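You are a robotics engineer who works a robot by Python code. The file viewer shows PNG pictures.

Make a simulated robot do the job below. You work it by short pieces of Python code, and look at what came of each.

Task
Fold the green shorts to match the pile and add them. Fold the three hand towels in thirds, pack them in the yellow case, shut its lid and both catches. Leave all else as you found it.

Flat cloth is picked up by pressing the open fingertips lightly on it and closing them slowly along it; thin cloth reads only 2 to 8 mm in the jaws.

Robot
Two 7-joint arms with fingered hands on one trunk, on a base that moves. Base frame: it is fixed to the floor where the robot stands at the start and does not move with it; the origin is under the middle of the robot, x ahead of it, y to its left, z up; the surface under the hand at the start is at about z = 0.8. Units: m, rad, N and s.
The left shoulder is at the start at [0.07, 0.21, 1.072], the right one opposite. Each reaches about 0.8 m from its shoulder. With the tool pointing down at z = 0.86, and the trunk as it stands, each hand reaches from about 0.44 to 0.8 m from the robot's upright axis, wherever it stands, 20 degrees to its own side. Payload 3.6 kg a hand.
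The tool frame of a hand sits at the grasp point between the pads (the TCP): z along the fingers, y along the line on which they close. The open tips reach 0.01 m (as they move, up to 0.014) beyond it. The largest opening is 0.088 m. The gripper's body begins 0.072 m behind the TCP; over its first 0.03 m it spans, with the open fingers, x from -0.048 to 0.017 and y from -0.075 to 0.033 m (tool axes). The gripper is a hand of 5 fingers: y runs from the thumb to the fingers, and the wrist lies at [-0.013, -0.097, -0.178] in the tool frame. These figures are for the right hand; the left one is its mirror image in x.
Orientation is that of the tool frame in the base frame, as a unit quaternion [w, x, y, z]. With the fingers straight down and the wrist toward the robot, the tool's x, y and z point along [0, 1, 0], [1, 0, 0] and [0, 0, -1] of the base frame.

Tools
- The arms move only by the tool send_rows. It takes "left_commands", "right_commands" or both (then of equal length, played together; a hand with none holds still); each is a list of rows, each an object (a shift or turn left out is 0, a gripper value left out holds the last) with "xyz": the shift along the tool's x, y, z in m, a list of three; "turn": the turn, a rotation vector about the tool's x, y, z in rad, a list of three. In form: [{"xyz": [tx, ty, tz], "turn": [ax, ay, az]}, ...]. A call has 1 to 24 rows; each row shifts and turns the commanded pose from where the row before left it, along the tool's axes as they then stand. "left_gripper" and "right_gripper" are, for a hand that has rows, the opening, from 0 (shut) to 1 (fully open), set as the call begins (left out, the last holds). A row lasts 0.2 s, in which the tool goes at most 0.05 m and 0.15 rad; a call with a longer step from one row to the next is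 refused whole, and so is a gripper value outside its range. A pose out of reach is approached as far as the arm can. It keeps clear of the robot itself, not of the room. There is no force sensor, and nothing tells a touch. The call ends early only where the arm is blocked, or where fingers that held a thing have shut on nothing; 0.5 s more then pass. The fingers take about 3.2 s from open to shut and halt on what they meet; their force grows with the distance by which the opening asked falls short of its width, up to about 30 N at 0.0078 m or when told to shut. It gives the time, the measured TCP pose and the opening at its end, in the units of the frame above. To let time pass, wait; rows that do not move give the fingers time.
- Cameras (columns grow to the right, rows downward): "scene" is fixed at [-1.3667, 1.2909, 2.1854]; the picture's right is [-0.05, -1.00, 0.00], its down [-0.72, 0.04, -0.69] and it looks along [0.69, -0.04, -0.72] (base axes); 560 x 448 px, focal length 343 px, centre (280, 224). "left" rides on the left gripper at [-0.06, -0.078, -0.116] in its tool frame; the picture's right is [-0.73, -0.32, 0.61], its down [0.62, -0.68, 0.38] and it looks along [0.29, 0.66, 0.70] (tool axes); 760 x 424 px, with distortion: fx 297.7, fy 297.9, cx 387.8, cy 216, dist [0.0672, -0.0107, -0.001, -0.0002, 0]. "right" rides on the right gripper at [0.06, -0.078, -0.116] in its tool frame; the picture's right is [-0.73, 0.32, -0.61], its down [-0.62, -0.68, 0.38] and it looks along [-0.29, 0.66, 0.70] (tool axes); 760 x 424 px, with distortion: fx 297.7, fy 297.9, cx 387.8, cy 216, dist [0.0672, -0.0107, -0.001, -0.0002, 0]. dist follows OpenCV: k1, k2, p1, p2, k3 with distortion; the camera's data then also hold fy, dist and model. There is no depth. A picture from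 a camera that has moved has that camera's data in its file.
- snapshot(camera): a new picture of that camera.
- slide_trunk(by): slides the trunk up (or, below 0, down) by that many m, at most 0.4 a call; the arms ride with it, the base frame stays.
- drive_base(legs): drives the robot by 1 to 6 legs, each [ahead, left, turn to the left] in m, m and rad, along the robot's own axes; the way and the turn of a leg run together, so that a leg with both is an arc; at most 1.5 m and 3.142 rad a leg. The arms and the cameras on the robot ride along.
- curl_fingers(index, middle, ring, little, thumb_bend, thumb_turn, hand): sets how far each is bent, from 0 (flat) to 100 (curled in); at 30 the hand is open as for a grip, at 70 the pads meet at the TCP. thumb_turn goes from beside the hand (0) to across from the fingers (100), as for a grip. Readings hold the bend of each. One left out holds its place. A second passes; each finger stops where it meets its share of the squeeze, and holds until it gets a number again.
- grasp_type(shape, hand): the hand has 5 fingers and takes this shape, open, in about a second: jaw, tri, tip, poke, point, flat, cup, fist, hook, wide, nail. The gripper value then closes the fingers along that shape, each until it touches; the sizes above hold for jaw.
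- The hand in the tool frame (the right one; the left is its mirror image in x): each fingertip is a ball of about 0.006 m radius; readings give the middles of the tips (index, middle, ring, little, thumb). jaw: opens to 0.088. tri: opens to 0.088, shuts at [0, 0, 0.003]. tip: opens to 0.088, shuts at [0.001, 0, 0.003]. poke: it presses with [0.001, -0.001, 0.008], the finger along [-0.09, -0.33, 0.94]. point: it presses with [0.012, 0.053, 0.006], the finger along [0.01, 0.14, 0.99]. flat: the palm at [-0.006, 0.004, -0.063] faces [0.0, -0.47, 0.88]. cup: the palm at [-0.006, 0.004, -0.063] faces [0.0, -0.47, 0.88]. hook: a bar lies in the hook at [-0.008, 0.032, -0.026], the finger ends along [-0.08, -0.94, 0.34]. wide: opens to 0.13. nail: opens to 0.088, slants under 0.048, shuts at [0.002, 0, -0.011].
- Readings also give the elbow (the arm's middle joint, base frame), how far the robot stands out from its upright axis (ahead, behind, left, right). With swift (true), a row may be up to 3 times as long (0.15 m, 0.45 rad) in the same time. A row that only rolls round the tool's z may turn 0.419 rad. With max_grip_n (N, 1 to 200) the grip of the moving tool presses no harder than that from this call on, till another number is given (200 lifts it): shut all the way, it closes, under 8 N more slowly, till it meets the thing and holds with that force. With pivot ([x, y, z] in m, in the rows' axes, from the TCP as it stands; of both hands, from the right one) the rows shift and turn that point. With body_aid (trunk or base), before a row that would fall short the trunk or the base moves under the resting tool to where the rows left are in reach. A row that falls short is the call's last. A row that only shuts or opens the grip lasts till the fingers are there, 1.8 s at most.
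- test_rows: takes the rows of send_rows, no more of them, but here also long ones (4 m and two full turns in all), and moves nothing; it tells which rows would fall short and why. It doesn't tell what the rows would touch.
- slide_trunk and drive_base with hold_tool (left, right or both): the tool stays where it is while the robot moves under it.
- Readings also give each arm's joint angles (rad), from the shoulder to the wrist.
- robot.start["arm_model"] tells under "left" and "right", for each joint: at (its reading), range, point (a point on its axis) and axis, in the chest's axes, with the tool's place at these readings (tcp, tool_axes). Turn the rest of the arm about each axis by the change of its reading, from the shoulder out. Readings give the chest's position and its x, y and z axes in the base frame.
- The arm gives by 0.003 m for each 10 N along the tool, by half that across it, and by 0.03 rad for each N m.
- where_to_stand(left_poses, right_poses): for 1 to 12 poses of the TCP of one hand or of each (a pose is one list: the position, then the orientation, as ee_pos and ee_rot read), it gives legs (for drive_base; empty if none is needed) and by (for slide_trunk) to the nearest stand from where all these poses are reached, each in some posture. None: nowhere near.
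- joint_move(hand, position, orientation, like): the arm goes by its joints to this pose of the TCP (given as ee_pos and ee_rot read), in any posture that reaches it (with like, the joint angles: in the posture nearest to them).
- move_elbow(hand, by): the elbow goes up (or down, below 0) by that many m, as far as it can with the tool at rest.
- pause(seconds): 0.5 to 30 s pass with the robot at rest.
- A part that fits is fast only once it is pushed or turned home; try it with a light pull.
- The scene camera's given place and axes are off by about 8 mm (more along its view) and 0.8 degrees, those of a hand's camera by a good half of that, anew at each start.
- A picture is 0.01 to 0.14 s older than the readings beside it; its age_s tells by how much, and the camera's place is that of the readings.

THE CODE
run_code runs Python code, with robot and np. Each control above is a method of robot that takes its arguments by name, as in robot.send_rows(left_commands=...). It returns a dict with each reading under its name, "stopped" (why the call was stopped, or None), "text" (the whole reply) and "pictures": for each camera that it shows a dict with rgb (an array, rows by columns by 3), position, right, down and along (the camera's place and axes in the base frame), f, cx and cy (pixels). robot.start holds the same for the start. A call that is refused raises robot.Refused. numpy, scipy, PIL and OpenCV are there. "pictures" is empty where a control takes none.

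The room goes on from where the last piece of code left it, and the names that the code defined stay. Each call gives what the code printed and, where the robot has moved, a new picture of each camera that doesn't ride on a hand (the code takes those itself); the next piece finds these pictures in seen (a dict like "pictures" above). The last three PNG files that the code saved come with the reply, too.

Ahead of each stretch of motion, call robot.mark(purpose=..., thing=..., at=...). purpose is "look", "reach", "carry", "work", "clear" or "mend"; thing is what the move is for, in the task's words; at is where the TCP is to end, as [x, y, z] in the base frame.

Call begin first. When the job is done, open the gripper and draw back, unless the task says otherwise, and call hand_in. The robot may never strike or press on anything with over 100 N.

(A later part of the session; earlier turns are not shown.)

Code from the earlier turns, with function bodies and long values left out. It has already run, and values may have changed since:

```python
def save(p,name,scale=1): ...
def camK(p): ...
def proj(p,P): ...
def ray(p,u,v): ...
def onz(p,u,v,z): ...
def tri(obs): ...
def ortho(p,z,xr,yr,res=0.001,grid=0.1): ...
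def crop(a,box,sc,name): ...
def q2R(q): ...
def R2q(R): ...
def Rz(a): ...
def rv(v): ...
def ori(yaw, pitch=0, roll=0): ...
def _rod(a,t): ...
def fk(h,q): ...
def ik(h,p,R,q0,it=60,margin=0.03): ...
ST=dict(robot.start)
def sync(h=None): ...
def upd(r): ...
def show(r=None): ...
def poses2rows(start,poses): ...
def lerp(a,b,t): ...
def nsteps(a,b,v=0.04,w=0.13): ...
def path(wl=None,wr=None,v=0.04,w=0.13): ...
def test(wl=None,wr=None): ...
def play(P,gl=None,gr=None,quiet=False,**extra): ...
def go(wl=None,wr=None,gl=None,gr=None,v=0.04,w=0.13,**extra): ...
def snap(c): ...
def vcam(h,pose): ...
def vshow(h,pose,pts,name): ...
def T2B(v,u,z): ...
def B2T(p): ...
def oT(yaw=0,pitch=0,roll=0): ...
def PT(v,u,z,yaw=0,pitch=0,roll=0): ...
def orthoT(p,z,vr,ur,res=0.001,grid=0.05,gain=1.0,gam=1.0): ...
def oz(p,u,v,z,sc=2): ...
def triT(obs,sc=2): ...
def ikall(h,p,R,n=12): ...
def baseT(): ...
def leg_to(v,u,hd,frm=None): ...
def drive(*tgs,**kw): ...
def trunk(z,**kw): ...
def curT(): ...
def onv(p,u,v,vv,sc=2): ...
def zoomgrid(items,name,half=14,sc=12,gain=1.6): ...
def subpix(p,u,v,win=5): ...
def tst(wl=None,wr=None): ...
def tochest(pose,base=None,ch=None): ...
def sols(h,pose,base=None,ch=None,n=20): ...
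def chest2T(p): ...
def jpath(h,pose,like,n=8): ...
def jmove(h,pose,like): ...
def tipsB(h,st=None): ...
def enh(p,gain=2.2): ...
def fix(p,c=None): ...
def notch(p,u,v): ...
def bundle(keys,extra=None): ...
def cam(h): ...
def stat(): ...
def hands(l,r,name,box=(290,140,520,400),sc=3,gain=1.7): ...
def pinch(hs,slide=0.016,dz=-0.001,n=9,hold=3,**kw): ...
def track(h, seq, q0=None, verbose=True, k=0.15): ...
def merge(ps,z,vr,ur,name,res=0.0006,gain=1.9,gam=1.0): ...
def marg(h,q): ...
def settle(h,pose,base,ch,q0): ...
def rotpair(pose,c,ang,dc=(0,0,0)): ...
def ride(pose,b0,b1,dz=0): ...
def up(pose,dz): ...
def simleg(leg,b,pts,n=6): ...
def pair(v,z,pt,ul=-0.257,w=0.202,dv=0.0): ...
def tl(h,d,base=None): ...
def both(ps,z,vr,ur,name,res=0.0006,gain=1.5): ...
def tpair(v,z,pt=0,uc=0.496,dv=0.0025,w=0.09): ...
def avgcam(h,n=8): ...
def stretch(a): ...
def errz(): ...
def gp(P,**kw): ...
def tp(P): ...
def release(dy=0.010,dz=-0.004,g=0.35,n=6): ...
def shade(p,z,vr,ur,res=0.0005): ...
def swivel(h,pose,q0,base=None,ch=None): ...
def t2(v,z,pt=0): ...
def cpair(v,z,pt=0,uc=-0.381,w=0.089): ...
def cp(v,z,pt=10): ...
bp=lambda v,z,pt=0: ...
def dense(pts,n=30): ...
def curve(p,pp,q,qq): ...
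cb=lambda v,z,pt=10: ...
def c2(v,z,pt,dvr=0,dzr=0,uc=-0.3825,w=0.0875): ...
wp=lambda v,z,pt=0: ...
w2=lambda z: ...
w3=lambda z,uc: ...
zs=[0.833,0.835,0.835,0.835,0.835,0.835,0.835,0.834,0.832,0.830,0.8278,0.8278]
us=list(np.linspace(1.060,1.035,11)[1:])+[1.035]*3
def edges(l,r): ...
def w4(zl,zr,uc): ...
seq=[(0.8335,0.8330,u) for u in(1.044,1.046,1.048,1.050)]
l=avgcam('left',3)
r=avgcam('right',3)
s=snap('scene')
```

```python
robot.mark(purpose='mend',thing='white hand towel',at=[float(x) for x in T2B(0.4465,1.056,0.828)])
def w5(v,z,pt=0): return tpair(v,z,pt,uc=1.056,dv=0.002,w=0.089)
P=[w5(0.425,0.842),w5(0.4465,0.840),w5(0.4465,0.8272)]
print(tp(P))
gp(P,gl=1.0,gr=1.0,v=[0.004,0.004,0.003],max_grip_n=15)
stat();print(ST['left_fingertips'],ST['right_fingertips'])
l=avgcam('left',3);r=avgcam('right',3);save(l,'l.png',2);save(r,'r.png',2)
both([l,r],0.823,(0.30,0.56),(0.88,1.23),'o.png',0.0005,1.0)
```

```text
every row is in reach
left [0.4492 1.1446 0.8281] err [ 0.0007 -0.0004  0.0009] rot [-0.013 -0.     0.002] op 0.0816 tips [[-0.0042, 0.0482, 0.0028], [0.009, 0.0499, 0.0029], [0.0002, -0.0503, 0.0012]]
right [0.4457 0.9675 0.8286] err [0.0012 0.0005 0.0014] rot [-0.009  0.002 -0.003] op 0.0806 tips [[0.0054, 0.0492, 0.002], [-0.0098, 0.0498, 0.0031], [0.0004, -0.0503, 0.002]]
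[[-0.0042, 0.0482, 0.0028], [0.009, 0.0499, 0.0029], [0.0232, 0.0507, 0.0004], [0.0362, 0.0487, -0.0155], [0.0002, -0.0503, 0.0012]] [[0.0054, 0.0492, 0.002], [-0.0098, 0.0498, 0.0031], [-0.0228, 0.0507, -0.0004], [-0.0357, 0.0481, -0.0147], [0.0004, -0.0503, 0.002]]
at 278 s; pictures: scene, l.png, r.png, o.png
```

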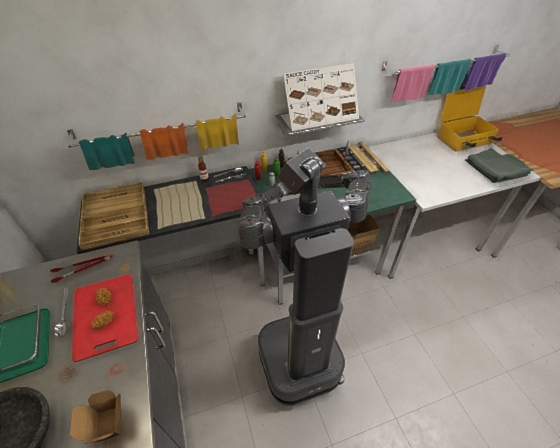

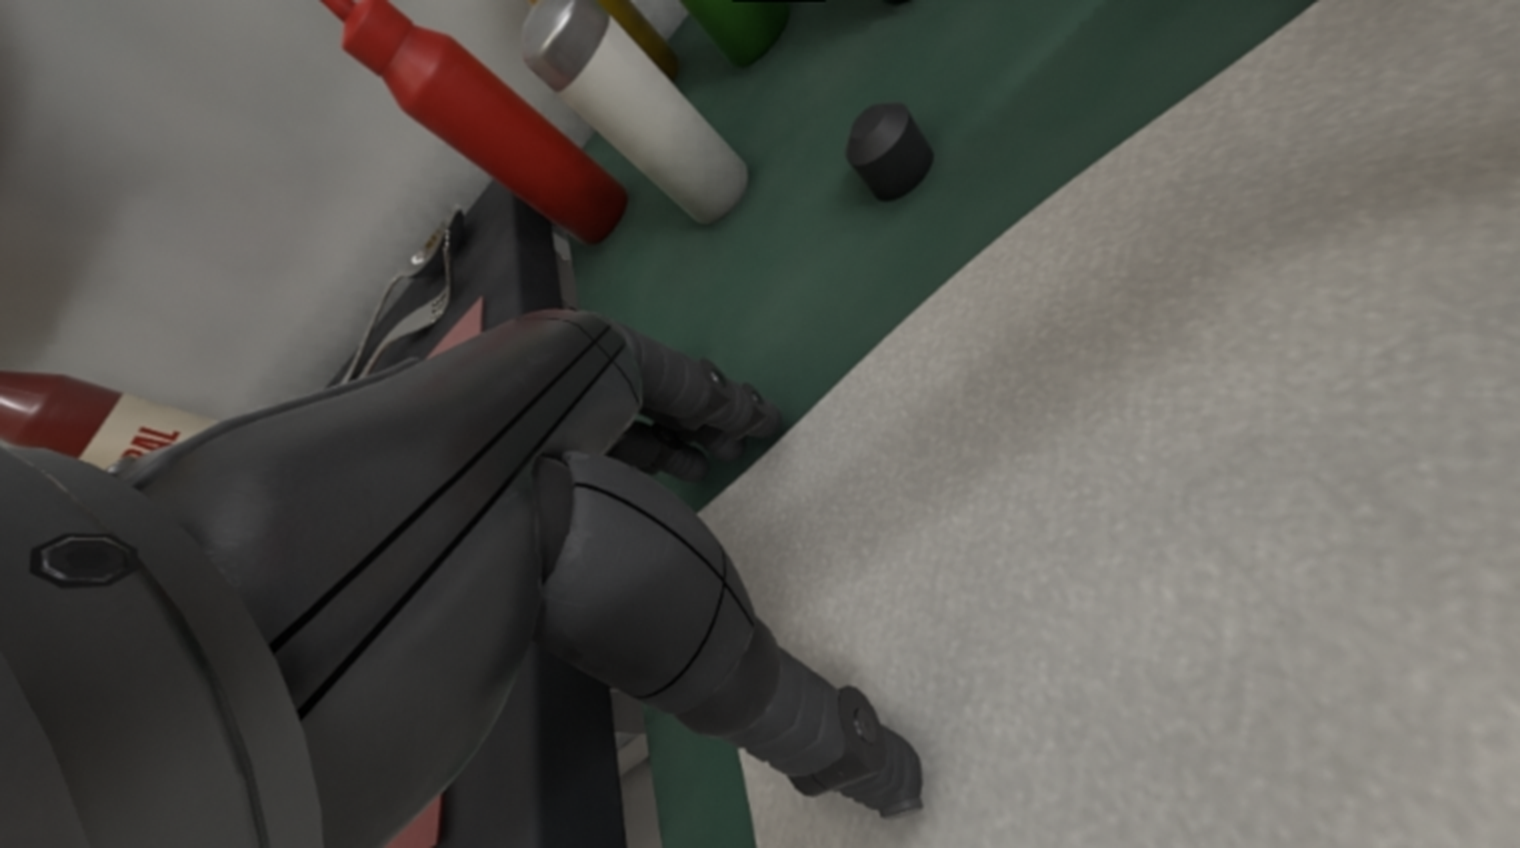

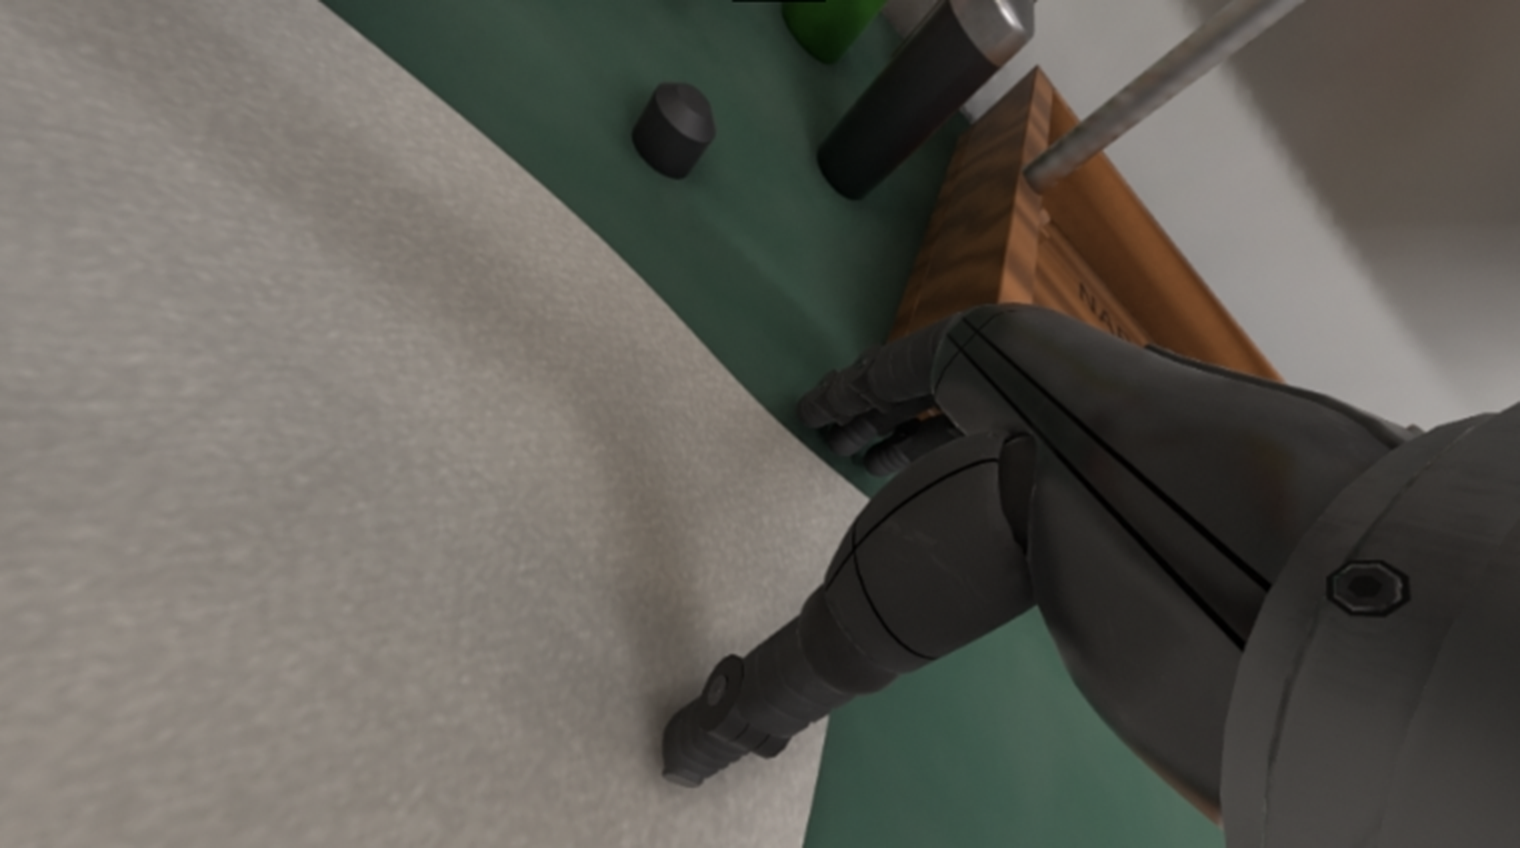

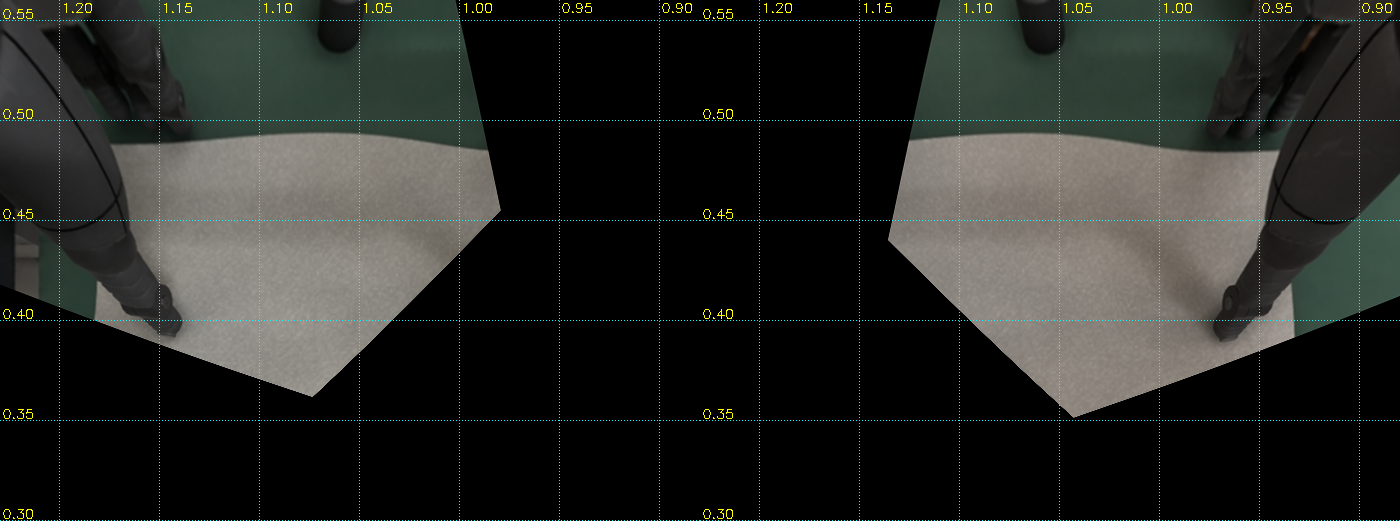

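```python
robot.mark(purpose='work',thing='white hand towel',at=[float(x) for x in T2B(0.4325,1.056,0.828)])
seq=[(0.4465-0.014*k/5,0.8268+0.0008*k/5) for k in range(1,6)];seq+=[seq[-1]]
play({'left':[w5(*x)[0] for x in seq],'right':[w5(*x)[1] for x in seq]},0.66,0.66,quiet=True)
stat()
l=avgcam('left',3);r=avgcam('right',3);save(l,'l.png',2);save(r,'r.png',2)
both([l,r],0.823,(0.30,0.56),(0.88,1.23),'o.png',0.0005,1.0)
```

```text
left [0.4343 1.1438 0.8292] err [-0.0002 -0.0012  0.0016] rot [-0.001 -0.002  0.002] op 0.0541 tips [[-0.005, 0.0323, 0.0031], [0.0097, 0.037, 0.0031], [0.0004, -0.0334, 0.002]]
right [0.4311 0.9672 0.8298] err [0.0006 0.0002 0.0022] rot [-0.002  0.004 -0.003] op 0.0477 tips [[0.0044, 0.0297, 0.0035], [-0.0096, 0.0332, 0.0025], [0.0008, -0.0272, 0.0027]]
at 281 s; pictures: scene, l.png, r.png, o.png
```

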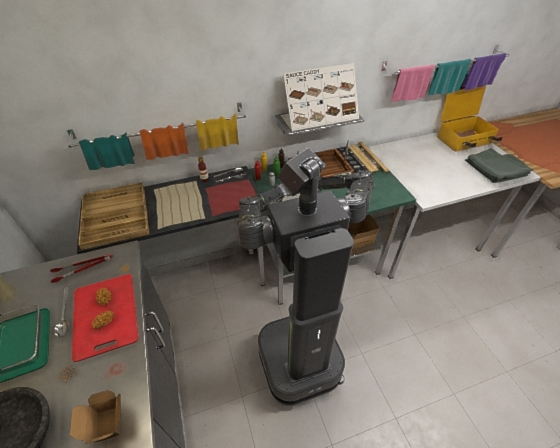

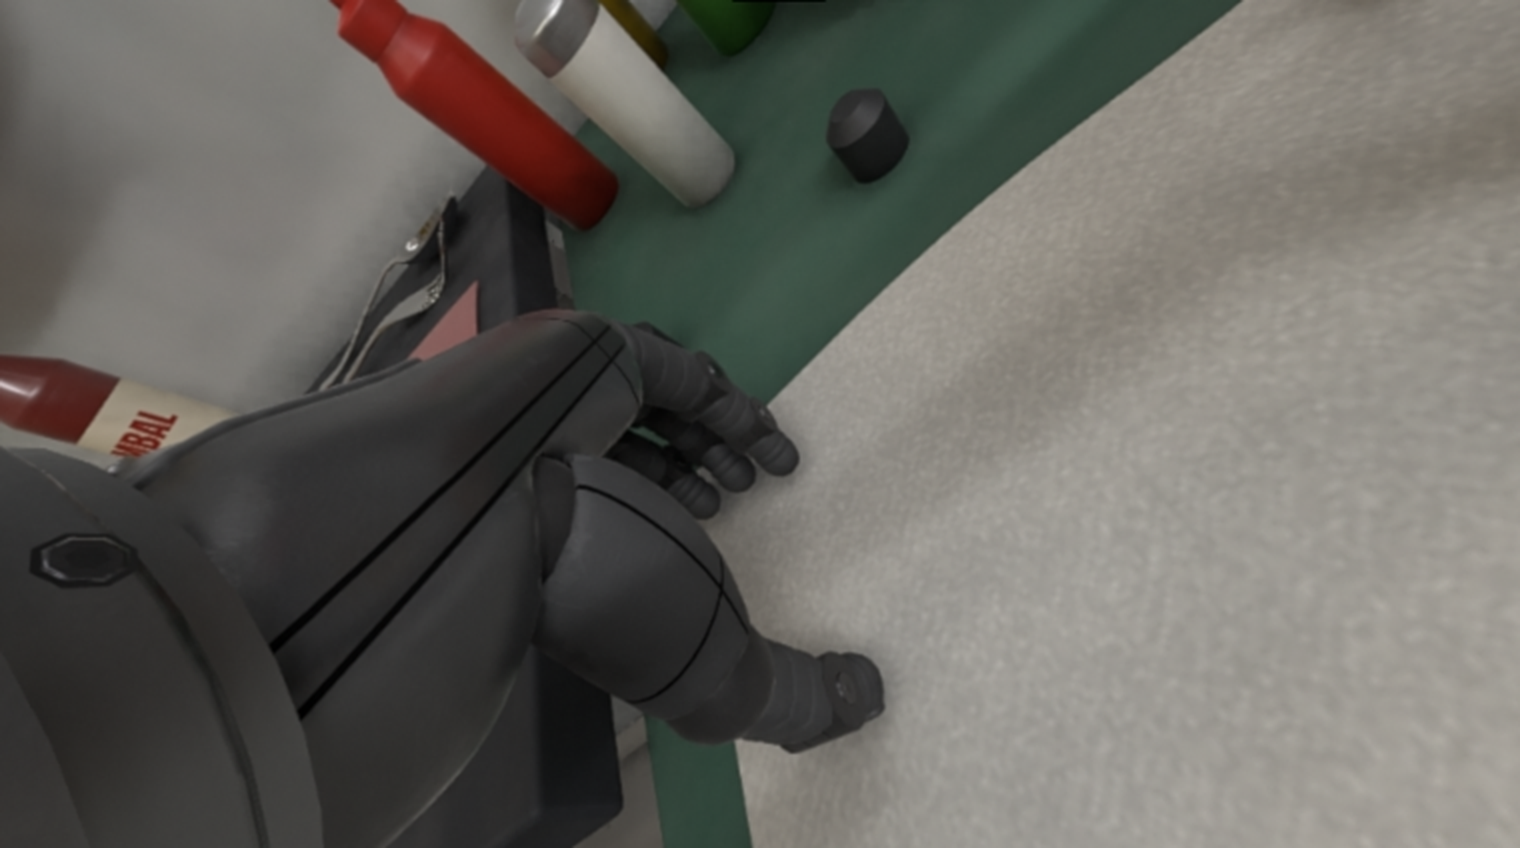

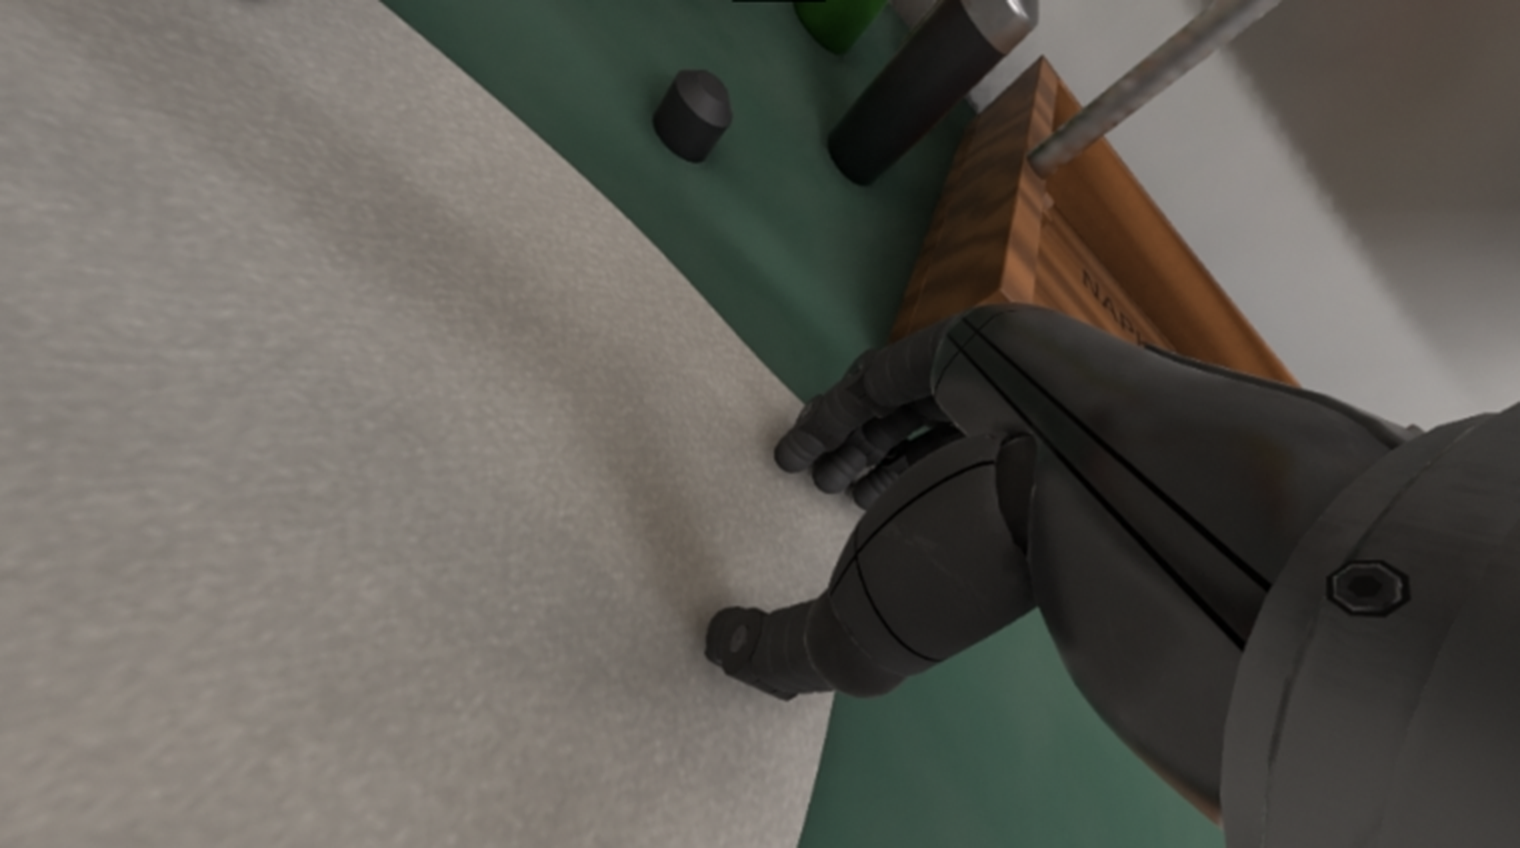

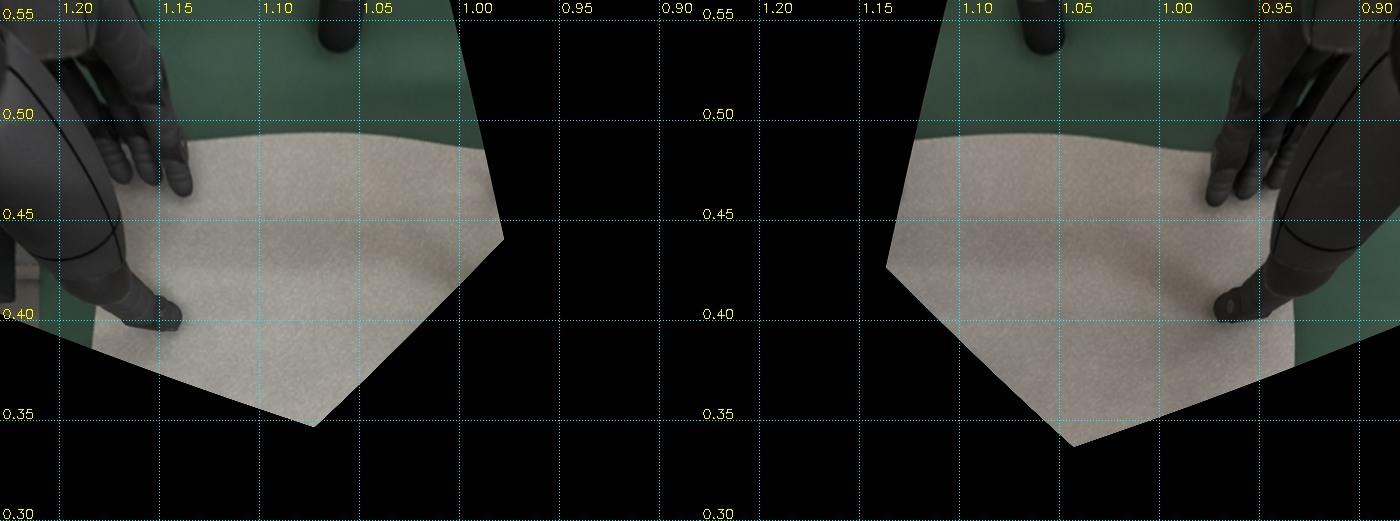

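```python
def tipsT(h):
    R=q2R(ST[h+'_ee_rot']);p=np.array(ST[h+'_ee_pos'])
    return np.array([B2T(p+R@np.array(t))-[0,0,0.006] for t in ST[h+'_fingertips']])
print(np.round(tipsT('left'),4),np.round(tipsT('right'),4))
robot.mark(purpose='mend',thing='white hand towel',at=[float(x) for x in T2B(0.447,1.056,0.828)])
P=[w5(0.434,0.838,-1),w5(0.447,0.839,-4),w5(0.447,0.8275,-4)]
print(tp(P))
gp(P,gl=1.0,gr=1.0,v=[0.006,0.004,0.003])
stat();print(np.round(tipsT('left'),4));print(np.round(tipsT('right'),4))
l=avgcam('left',3);r=avgcam('right',3);hands(l,r,'h.png',box=(320,160,480,424),sc=4,gain=1.5)
```

```text
[[0.4666 1.1388 0.8201]
 [0.4713 1.1535 0.8201]
 [0.4696 1.1667 0.8238]
 [0.4714 1.1798 0.8345]
 [0.4009 1.1443 0.8212]] [[0.4608 0.9717 0.8204]
 [0.4644 0.9577 0.8213]
 [0.4668 0.9449 0.8237]
 [0.4689 0.9311 0.8347]
 [0.4039 0.9679 0.821 ]]
every row is in reach
left [0.4503 1.1443 0.8311] err [ 0.0013 -0.0007  0.0036] rot [-0.017  0.003 -0.001] op 0.0822 tips [[-0.0045, 0.0489, 0.002], [0.01, 0.05, 0.0014], [0.0004, -0.0509, 0.0016]]
right [0.4454 0.9668 0.8317] err [ 0.0004 -0.0002  0.0042] rot [-0.015 -0.001 -0.002] op 0.0864 tips [[0.0043, 0.0457, 0.0027], [-0.0107, 0.0508, 0.0023], [0.0004, -0.0503, 0.0014]]
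[[0.499  1.1398 0.8205]
 [0.5001 1.1543 0.8211]
 [0.5008 1.1676 0.8223]
 [0.4995 1.1809 0.8379]
 [0.3994 1.1447 0.8262]]
[[0.4909 0.9712 0.8205]
 [0.496  0.9562 0.8207]
 [0.4961 0.9446 0.8238]
 [0.4918 0.9315 0.8382]
 [0.3951 0.9671 0.827 ]]
at 283 s; pictures: scene, h.png
```

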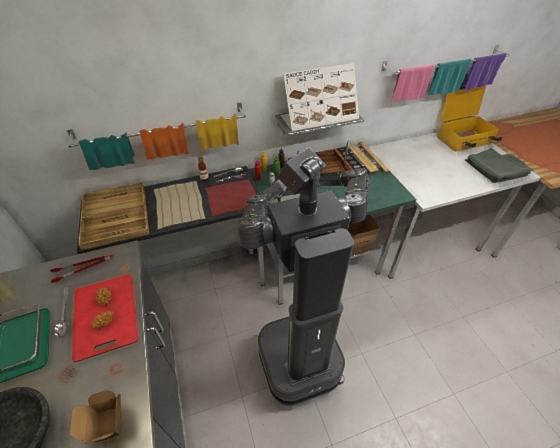

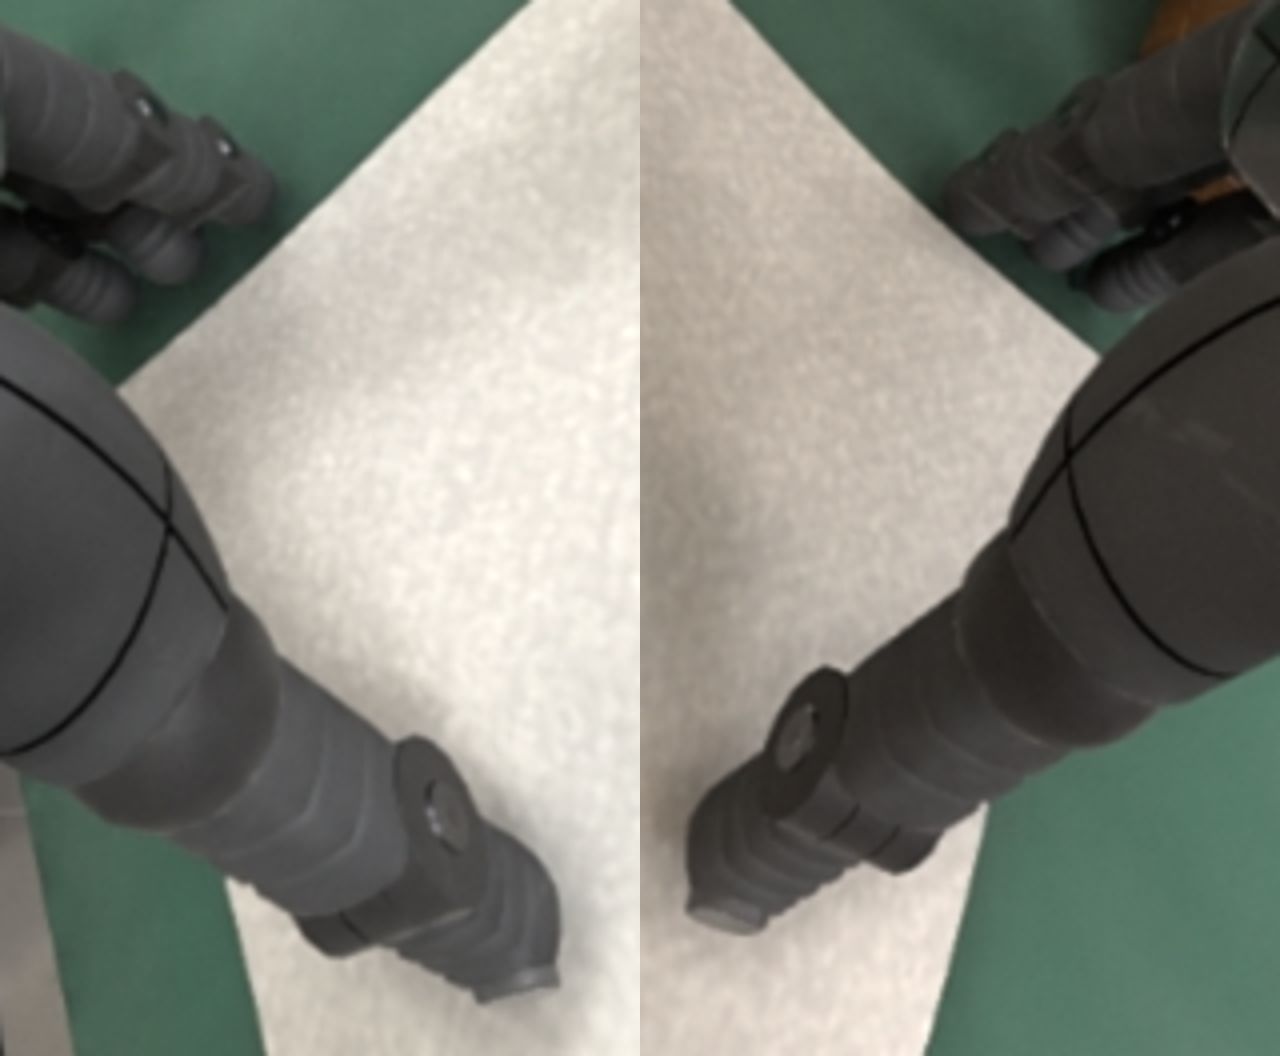

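```python
def edges2(l,r):
    e=edges(l,r);return e[2:]
print(edges2(l,r))
robot.mark(purpose='mend',thing='white hand towel',at=[float(x) for x in T2B(0.427,1.056,0.83)])
seq=[(0.447-0.0025*k,0.8295,-4) for k in range(1,9)]
play({'left':[w5(*x)[0] for x in seq],'right':[w5(*x)[1] for x in seq]},quiet=True)
stat();print(np.round(tipsT('left'),4));print(np.round(tipsT('right'),4))
l=avgcam('left',3);r=avgcam('right',3);hands(l,r,'h.png',box=(320,160,480,424),sc=4,gain=1.3)
print(edges2(l,r))
both([l,r],0.823,(0.30,0.56),(0.88,1.23),'o.png',0.0005,1.0)
```

```text
[np.float64(0.4934), np.float64(0.488)]
left [0.4325 1.1442 0.8314] err [ 0.0035 -0.0008  0.0019] rot [-0.02  -0.     0.002] op 0.0832 tips [[-0.0045, 0.0489, 0.002], [0.0075, 0.0504, 0.0027], [-0.0004, -0.0505, 0.0005]]
right [0.4279 0.9678 0.8319] err [0.0029 0.0008 0.0024] rot [-0.017 -0.    -0.005] op 0.087 tips [[0.0043, 0.0457, 0.0027], [-0.0091, 0.0513, 0.0032], [0.0004, -0.0503, 0.0014]]
[[0.4812 1.1396 0.821 ]
 [0.4827 1.1516 0.8202]
 [0.4831 1.1674 0.8227]
 [0.4818 1.1807 0.8382]
 [0.3821 1.1439 0.8274]]
[[0.4734 0.9724 0.8208]
 [0.479  0.959  0.82  ]
 [0.4787 0.9458 0.824 ]
 [0.4757 0.9321 0.8381]
 [0.3776 0.968  0.8272]]
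[np.float64(0.4934), np.float64(0.4878)]
at 285 s; pictures: scene, h.png, o.png
```

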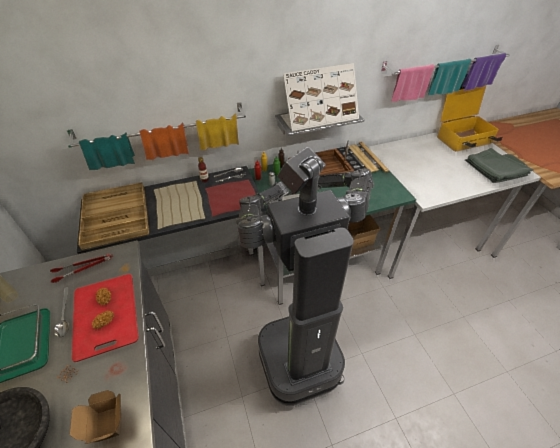

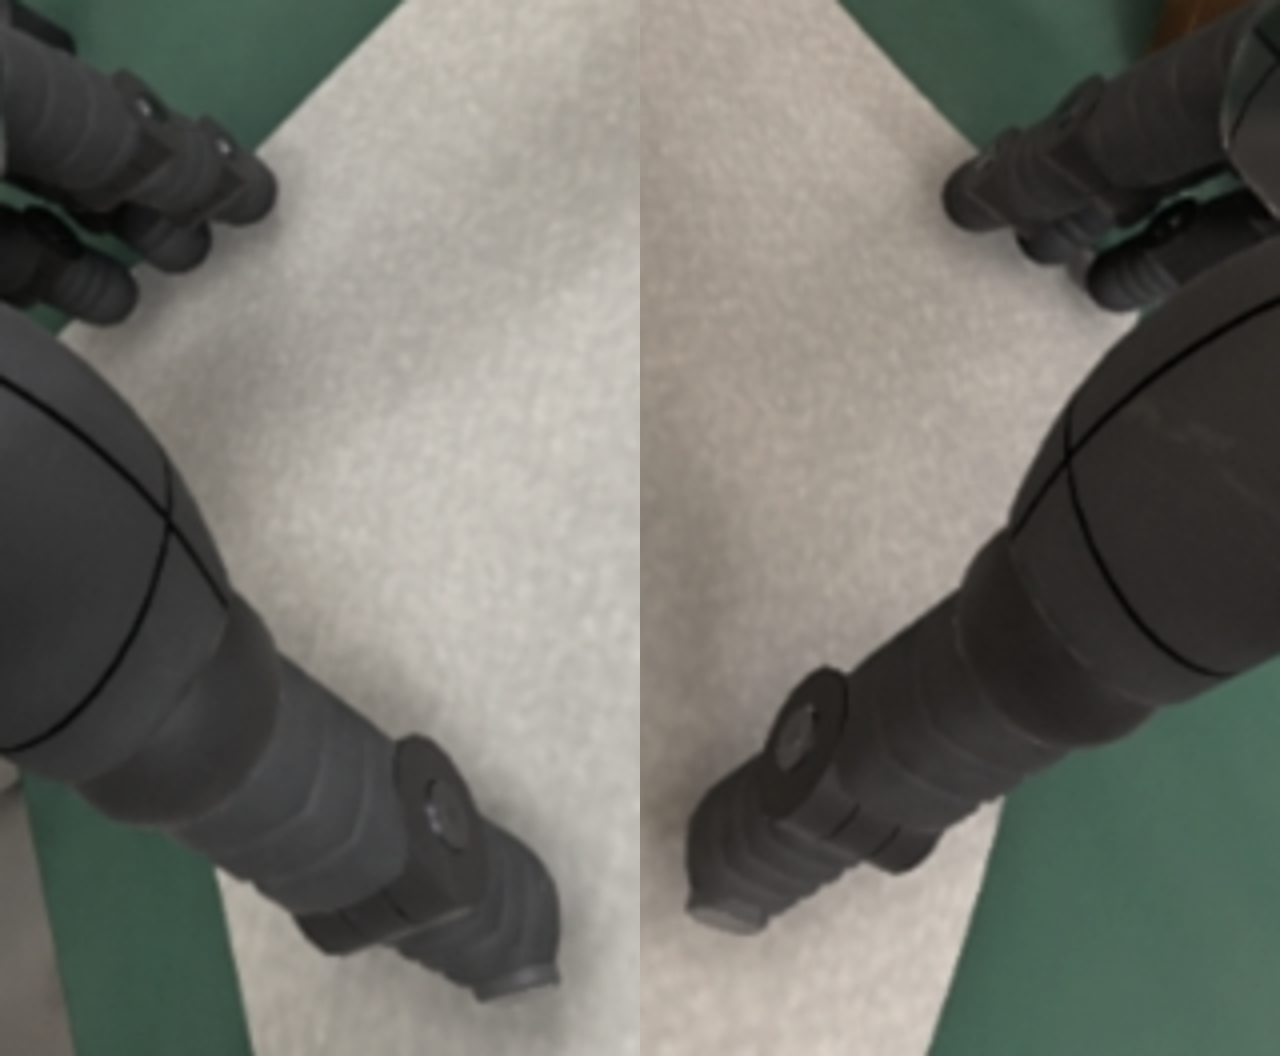

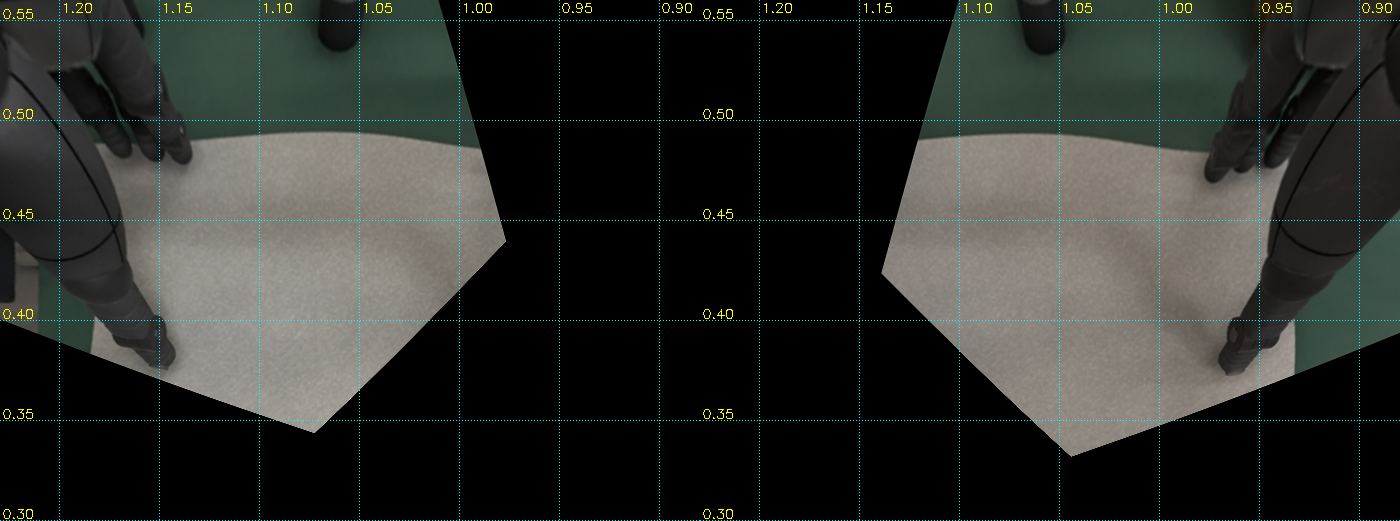

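```python
robot.mark(purpose='mend',thing='white hand towel',at=[float(x) for x in T2B(0.36,1.056,1.0)])
P=[w5(0.425,0.85,-3),w5(0.365,1.0,3)]
print(tp(P))
gp(P,gl=0.6,gr=0.6,v=[0.02,0.035],max_grip_n=8)
stat()
l=avgcam('left',3);r=avgcam('right',3);save(l,'l.png',2);save(r,'r.png',2)
both([l,r],0.823,(0.18,0.56),(0.86,1.26),'o.png',0.0006,1.0)
```

```text
every row is in reach
left [0.3674 1.1452 0.9974] err [ 0.0004  0.0002 -0.0026] rot [ 0.003 -0.003  0.002] op 0.0531 tips [[-0.0054, 0.0335, 0.0037], [0.0087, 0.0328, 0.0026], [0.0006, -0.0322, 0.0031]]
right [0.3638 0.9671 0.9983] err [ 0.0008  0.0001 -0.0017] rot [0.004 0.002 0.004] op 0.0531 tips [[0.0055, 0.0326, 0.003], [-0.0084, 0.0321, 0.0032], [-0.0012, -0.0328, 0.0034]]
at 288 s; pictures: scene, l.png, r.png, o.png
```

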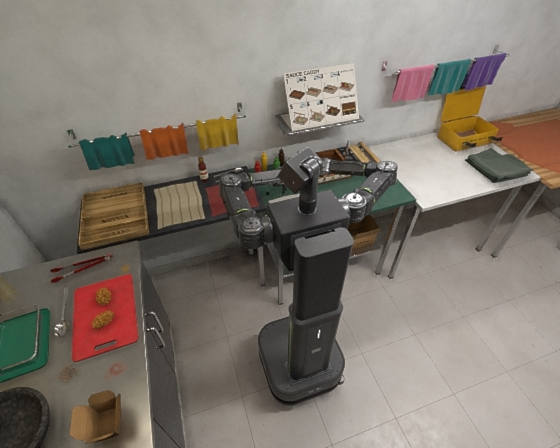

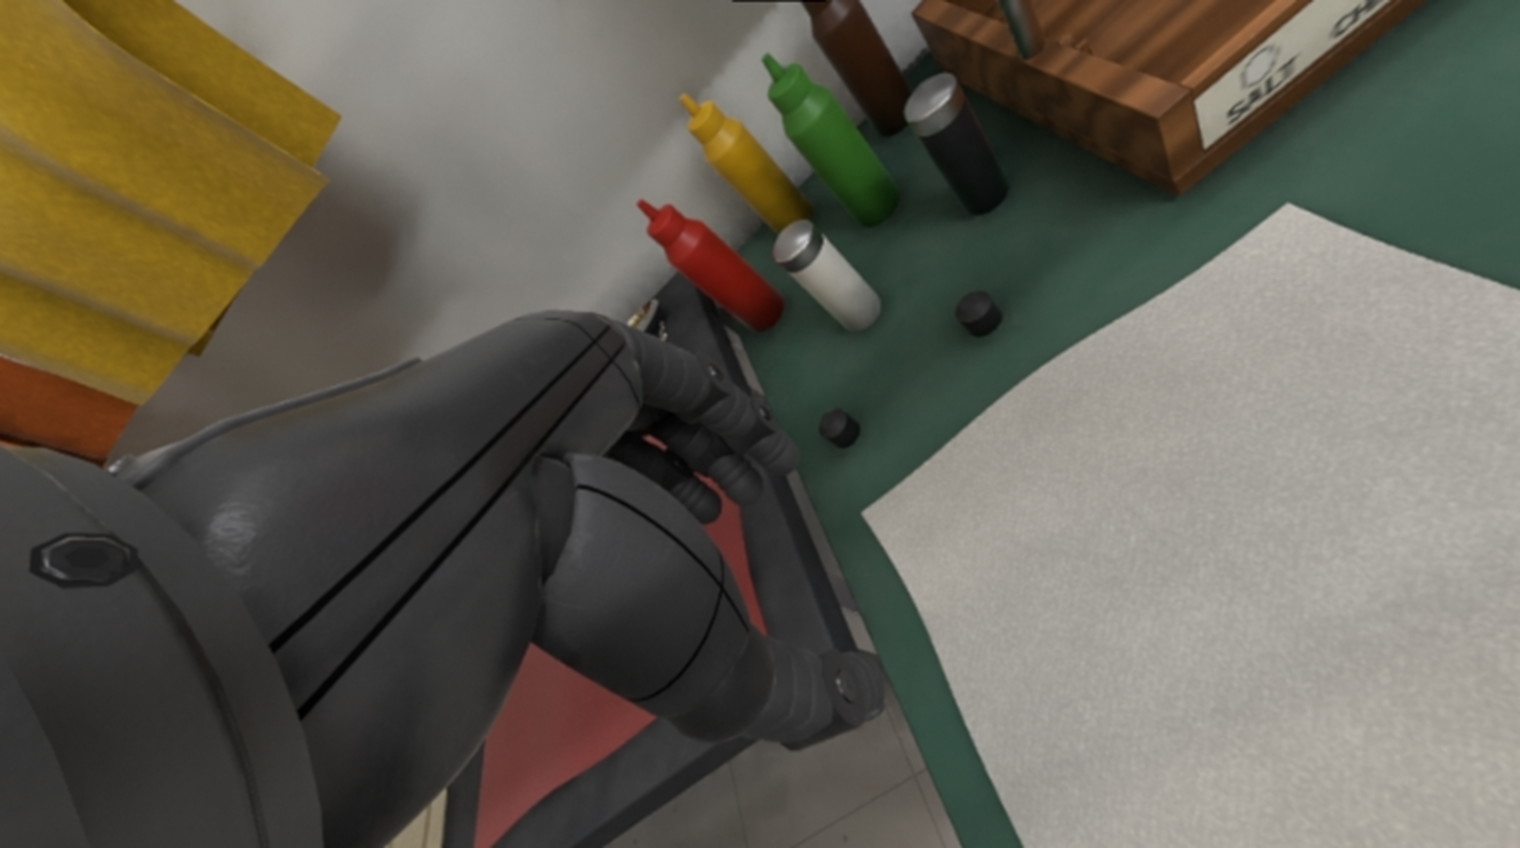

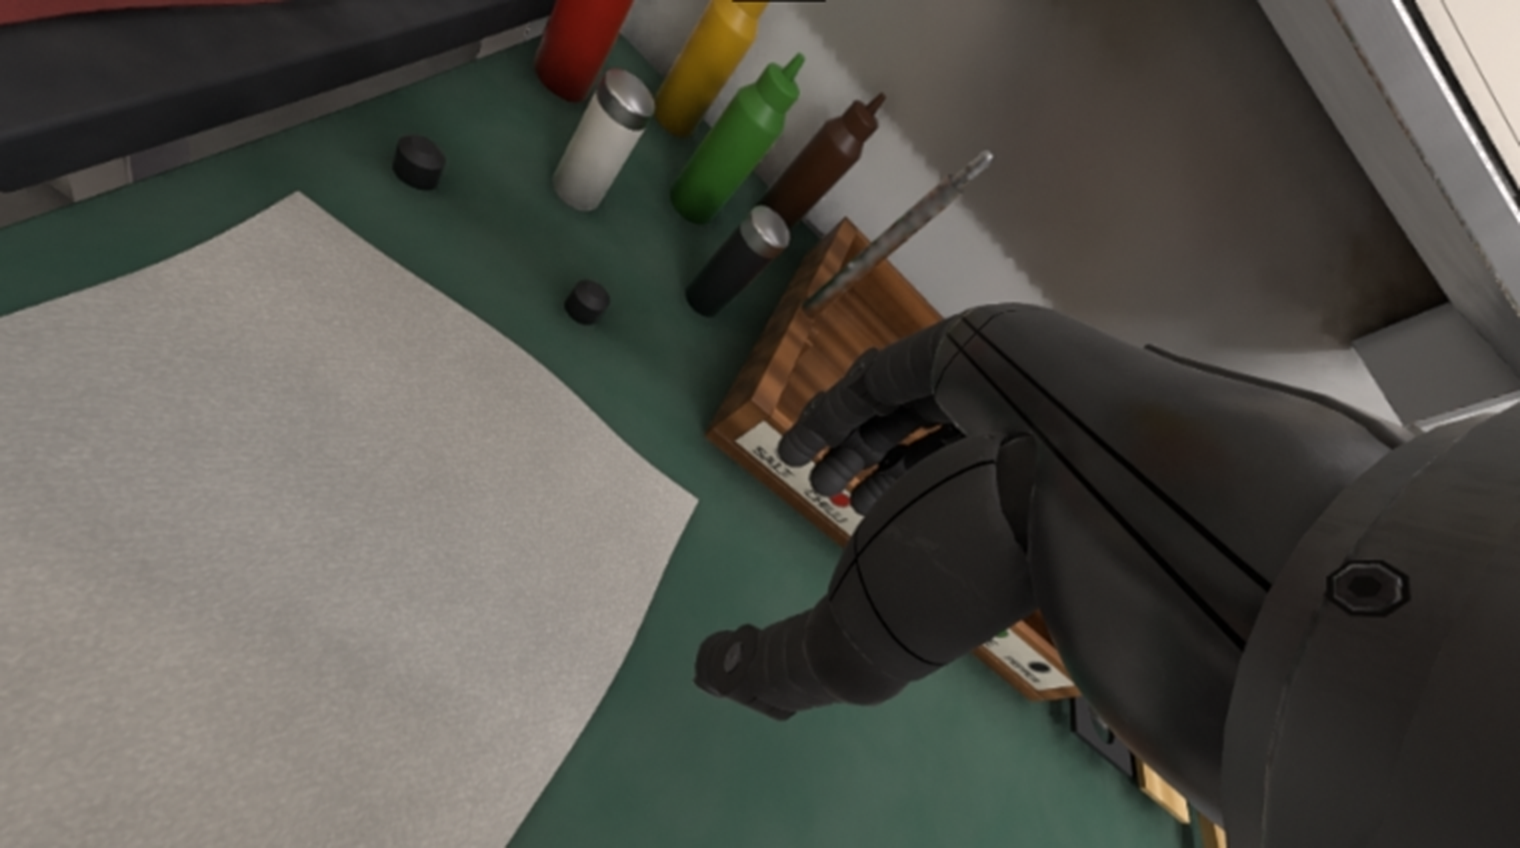

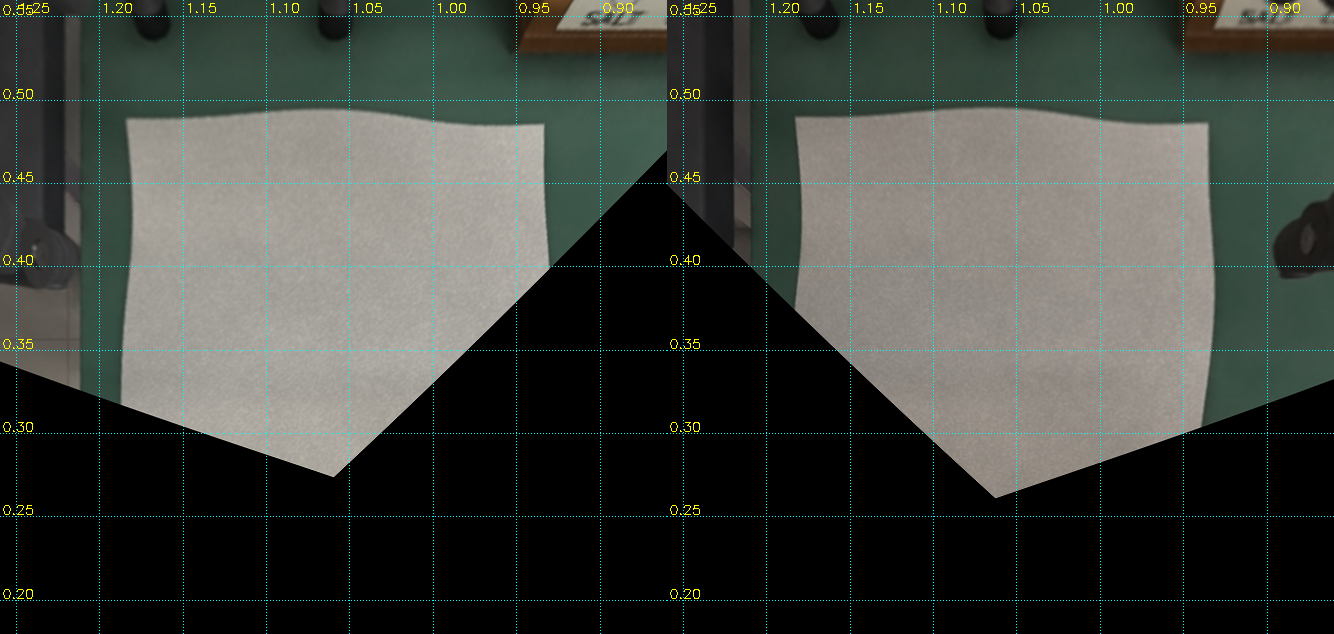

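```python
wq=lambda v,z,pt=0:tpair(v,z,pt,uc=1.0575,dv=0.002,w=0.089)
robot.mark(purpose='reach',thing='white hand towel',at=[float(x) for x in T2B(0.408,1.0575,0.828)])
gp([wq(0.40,0.90),wq(0.408,0.85),wq(0.408,0.8285)],v=[0.04,0.03,0.012])
stat();print(np.round(tipsT('left'),4)[[0,1,4]]);print(np.round(tipsT('right'),4)[[0,1,4]])
robot.mark(purpose='work',thing='white hand towel',at=[float(x) for x in T2B(0.408,1.0575,0.828)])
pinch(['left','right'],slide=0.0,dz=-0.0005,n=10,hold=4,max_grip_n=8)
stat()
l=avgcam('left',3);r=avgcam('right',3);save(l,'l.png',2);save(r,'r.png',2)
both([l,r],0.823,(0.30,0.56),(0.88,1.23),'o.png',0.0005,1.0);print(edges(l,r))
```

```text
left [0.41   1.1463 0.8295] err [-0.     -0.0002  0.001 ] rot [-0.004 -0.002  0.004] op 0.0534 tips [[-0.0054, 0.0335, 0.0037], [0.0091, 0.0333, 0.0033], [0.0006, -0.0322, 0.0031]]
right [0.4059 0.9679 0.8297] err [-0.0001 -0.0006  0.0012] rot [-0.002 -0.003  0.004] op 0.0531 tips [[0.0055, 0.0326, 0.003], [-0.0084, 0.0321, 0.0032], [-0.0012, -0.0328, 0.0034]]
[[0.4434 1.1408 0.8199]
 [0.4433 1.1553 0.8203]
 [0.3778 1.1471 0.8203]]
[[0.4386 0.9733 0.8208]
 [0.438  0.9594 0.8206]
 [0.3731 0.9668 0.8202]]
t 294.3 stopped stopped in row 4 (left hand): the held thing left the tool; the commanded pose is now the measured one base [-0.4997, 1.1244, 0.271] chest [-0.4983, 1.123, 1.2386]
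  left [0.0903 1.2145 0.8287] err [0.0016 0.0001 0.0007] rot 0.01 open 0.015 q [1.211, -0.035, -1.833, 1.007, 0.663, -0.986, 1.475] elb [-0.208, 1.384, 1.124]
  right [0.1316 1.0417 0.83  ] err [-0.0008 -0.0001  0.002 ] rot 0.004 open 0.0 q [1.216, 0.815, -1.792, 1.487, 0.646, -0.71, 1.215] elb [-0.116, 0.802, 1.152]
time: 294.3
left_ee_pos: [0.0903, 1.2145, 0.8287]
left_ee_rot: [0.004, 0.607, 0.795, 0.002]
left_opening: 0.015
left_shape: jaw
left_bend: [60.0, 72.0, 70.0, 47.0, 63.0, 100.0]
left_fingertips: [[-0.0052, 0.0178, 0.0014], [0.0087, -0.0006, 0.0015], [0.0229, 0.0055, 0.0003], [0.0349, 0.032, -0.0098], [-0.0011, -0.0072, 0.0002]]
left_joint angles: [1.211, -0.035, -1.833, 1.007, 0.663, -0.986, 1.475]
left_elbow: [-0.208, 1.384, 1.124]
right_ee_pos: [0.1316, 1.0417, 0.83]
right_ee_rot: [0.001, 0.606, 0.795, -0.001]
right_opening: 0.0
right_shape: jaw
right_bend: [71.0, 72.0, 71.0, 71.0, 70.0, 100.0]
right_fingertips: [[0.005, 0.0034, 0.0026], [-0.0088, 0.0004, 0.0017], [-0.0236, 0.0031, 0.0], [-0.0365, 0.0042, -0.0102], [-0.0001, -0.0037, 0.0013]]
right_joint angles: [1.216, 0.815, -1.792, 1.487, 0.646, -0.71, 1.215]
right_elbow: [-0.116, 0.802, 1.152]
left joints allow a turn about the tool's z of: [0.698, -0.524]
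right joints allow a turn about the tool's z of: [1.92, -0.349]
trunk travel left (down, up): [-0.775, 0.165]
robot x, y, heading: [-0.4997, 1.1244, 0.271]
stands out: [0.64, 0.27, 0.27, 0.49]
chest position: [-0.4983, 1.123, 1.2386]
chest axes: [[0.963, 0.2695, -0.0025], [-0.2695, 0.963, 0.0012], [0.0027, -0.0005, 1.0]]
stopped in row 4 (left hand): the held thing left the tool; the commanded pose is now the measured one
left [0.4116 1.1462 0.8287] err [0. 0. 0.] rot [0. 0. 0.] op 0.015 tips [[-0.0052, 0.0178, 0.0014], [0.0087, -0.0006, 0.0015], [-0.0011, -0.0072, 0.0002]]
right [0.4052 0.9686 0.83  ] err [0. 0. 0.] rot [0. 0. 0.] op 0.0 tips [[0.005, 0.0034, 0.0026], [-0.0088, 0.0004, 0.0017], [-0.0001, -0.0037, 0.0013]]
[np.float64(1.1862), np.float64(0.9338), np.float64(0.4932), np.float64(0.4872)]
at 296 s; pictures: scene, l.png, r.png, o.png
```

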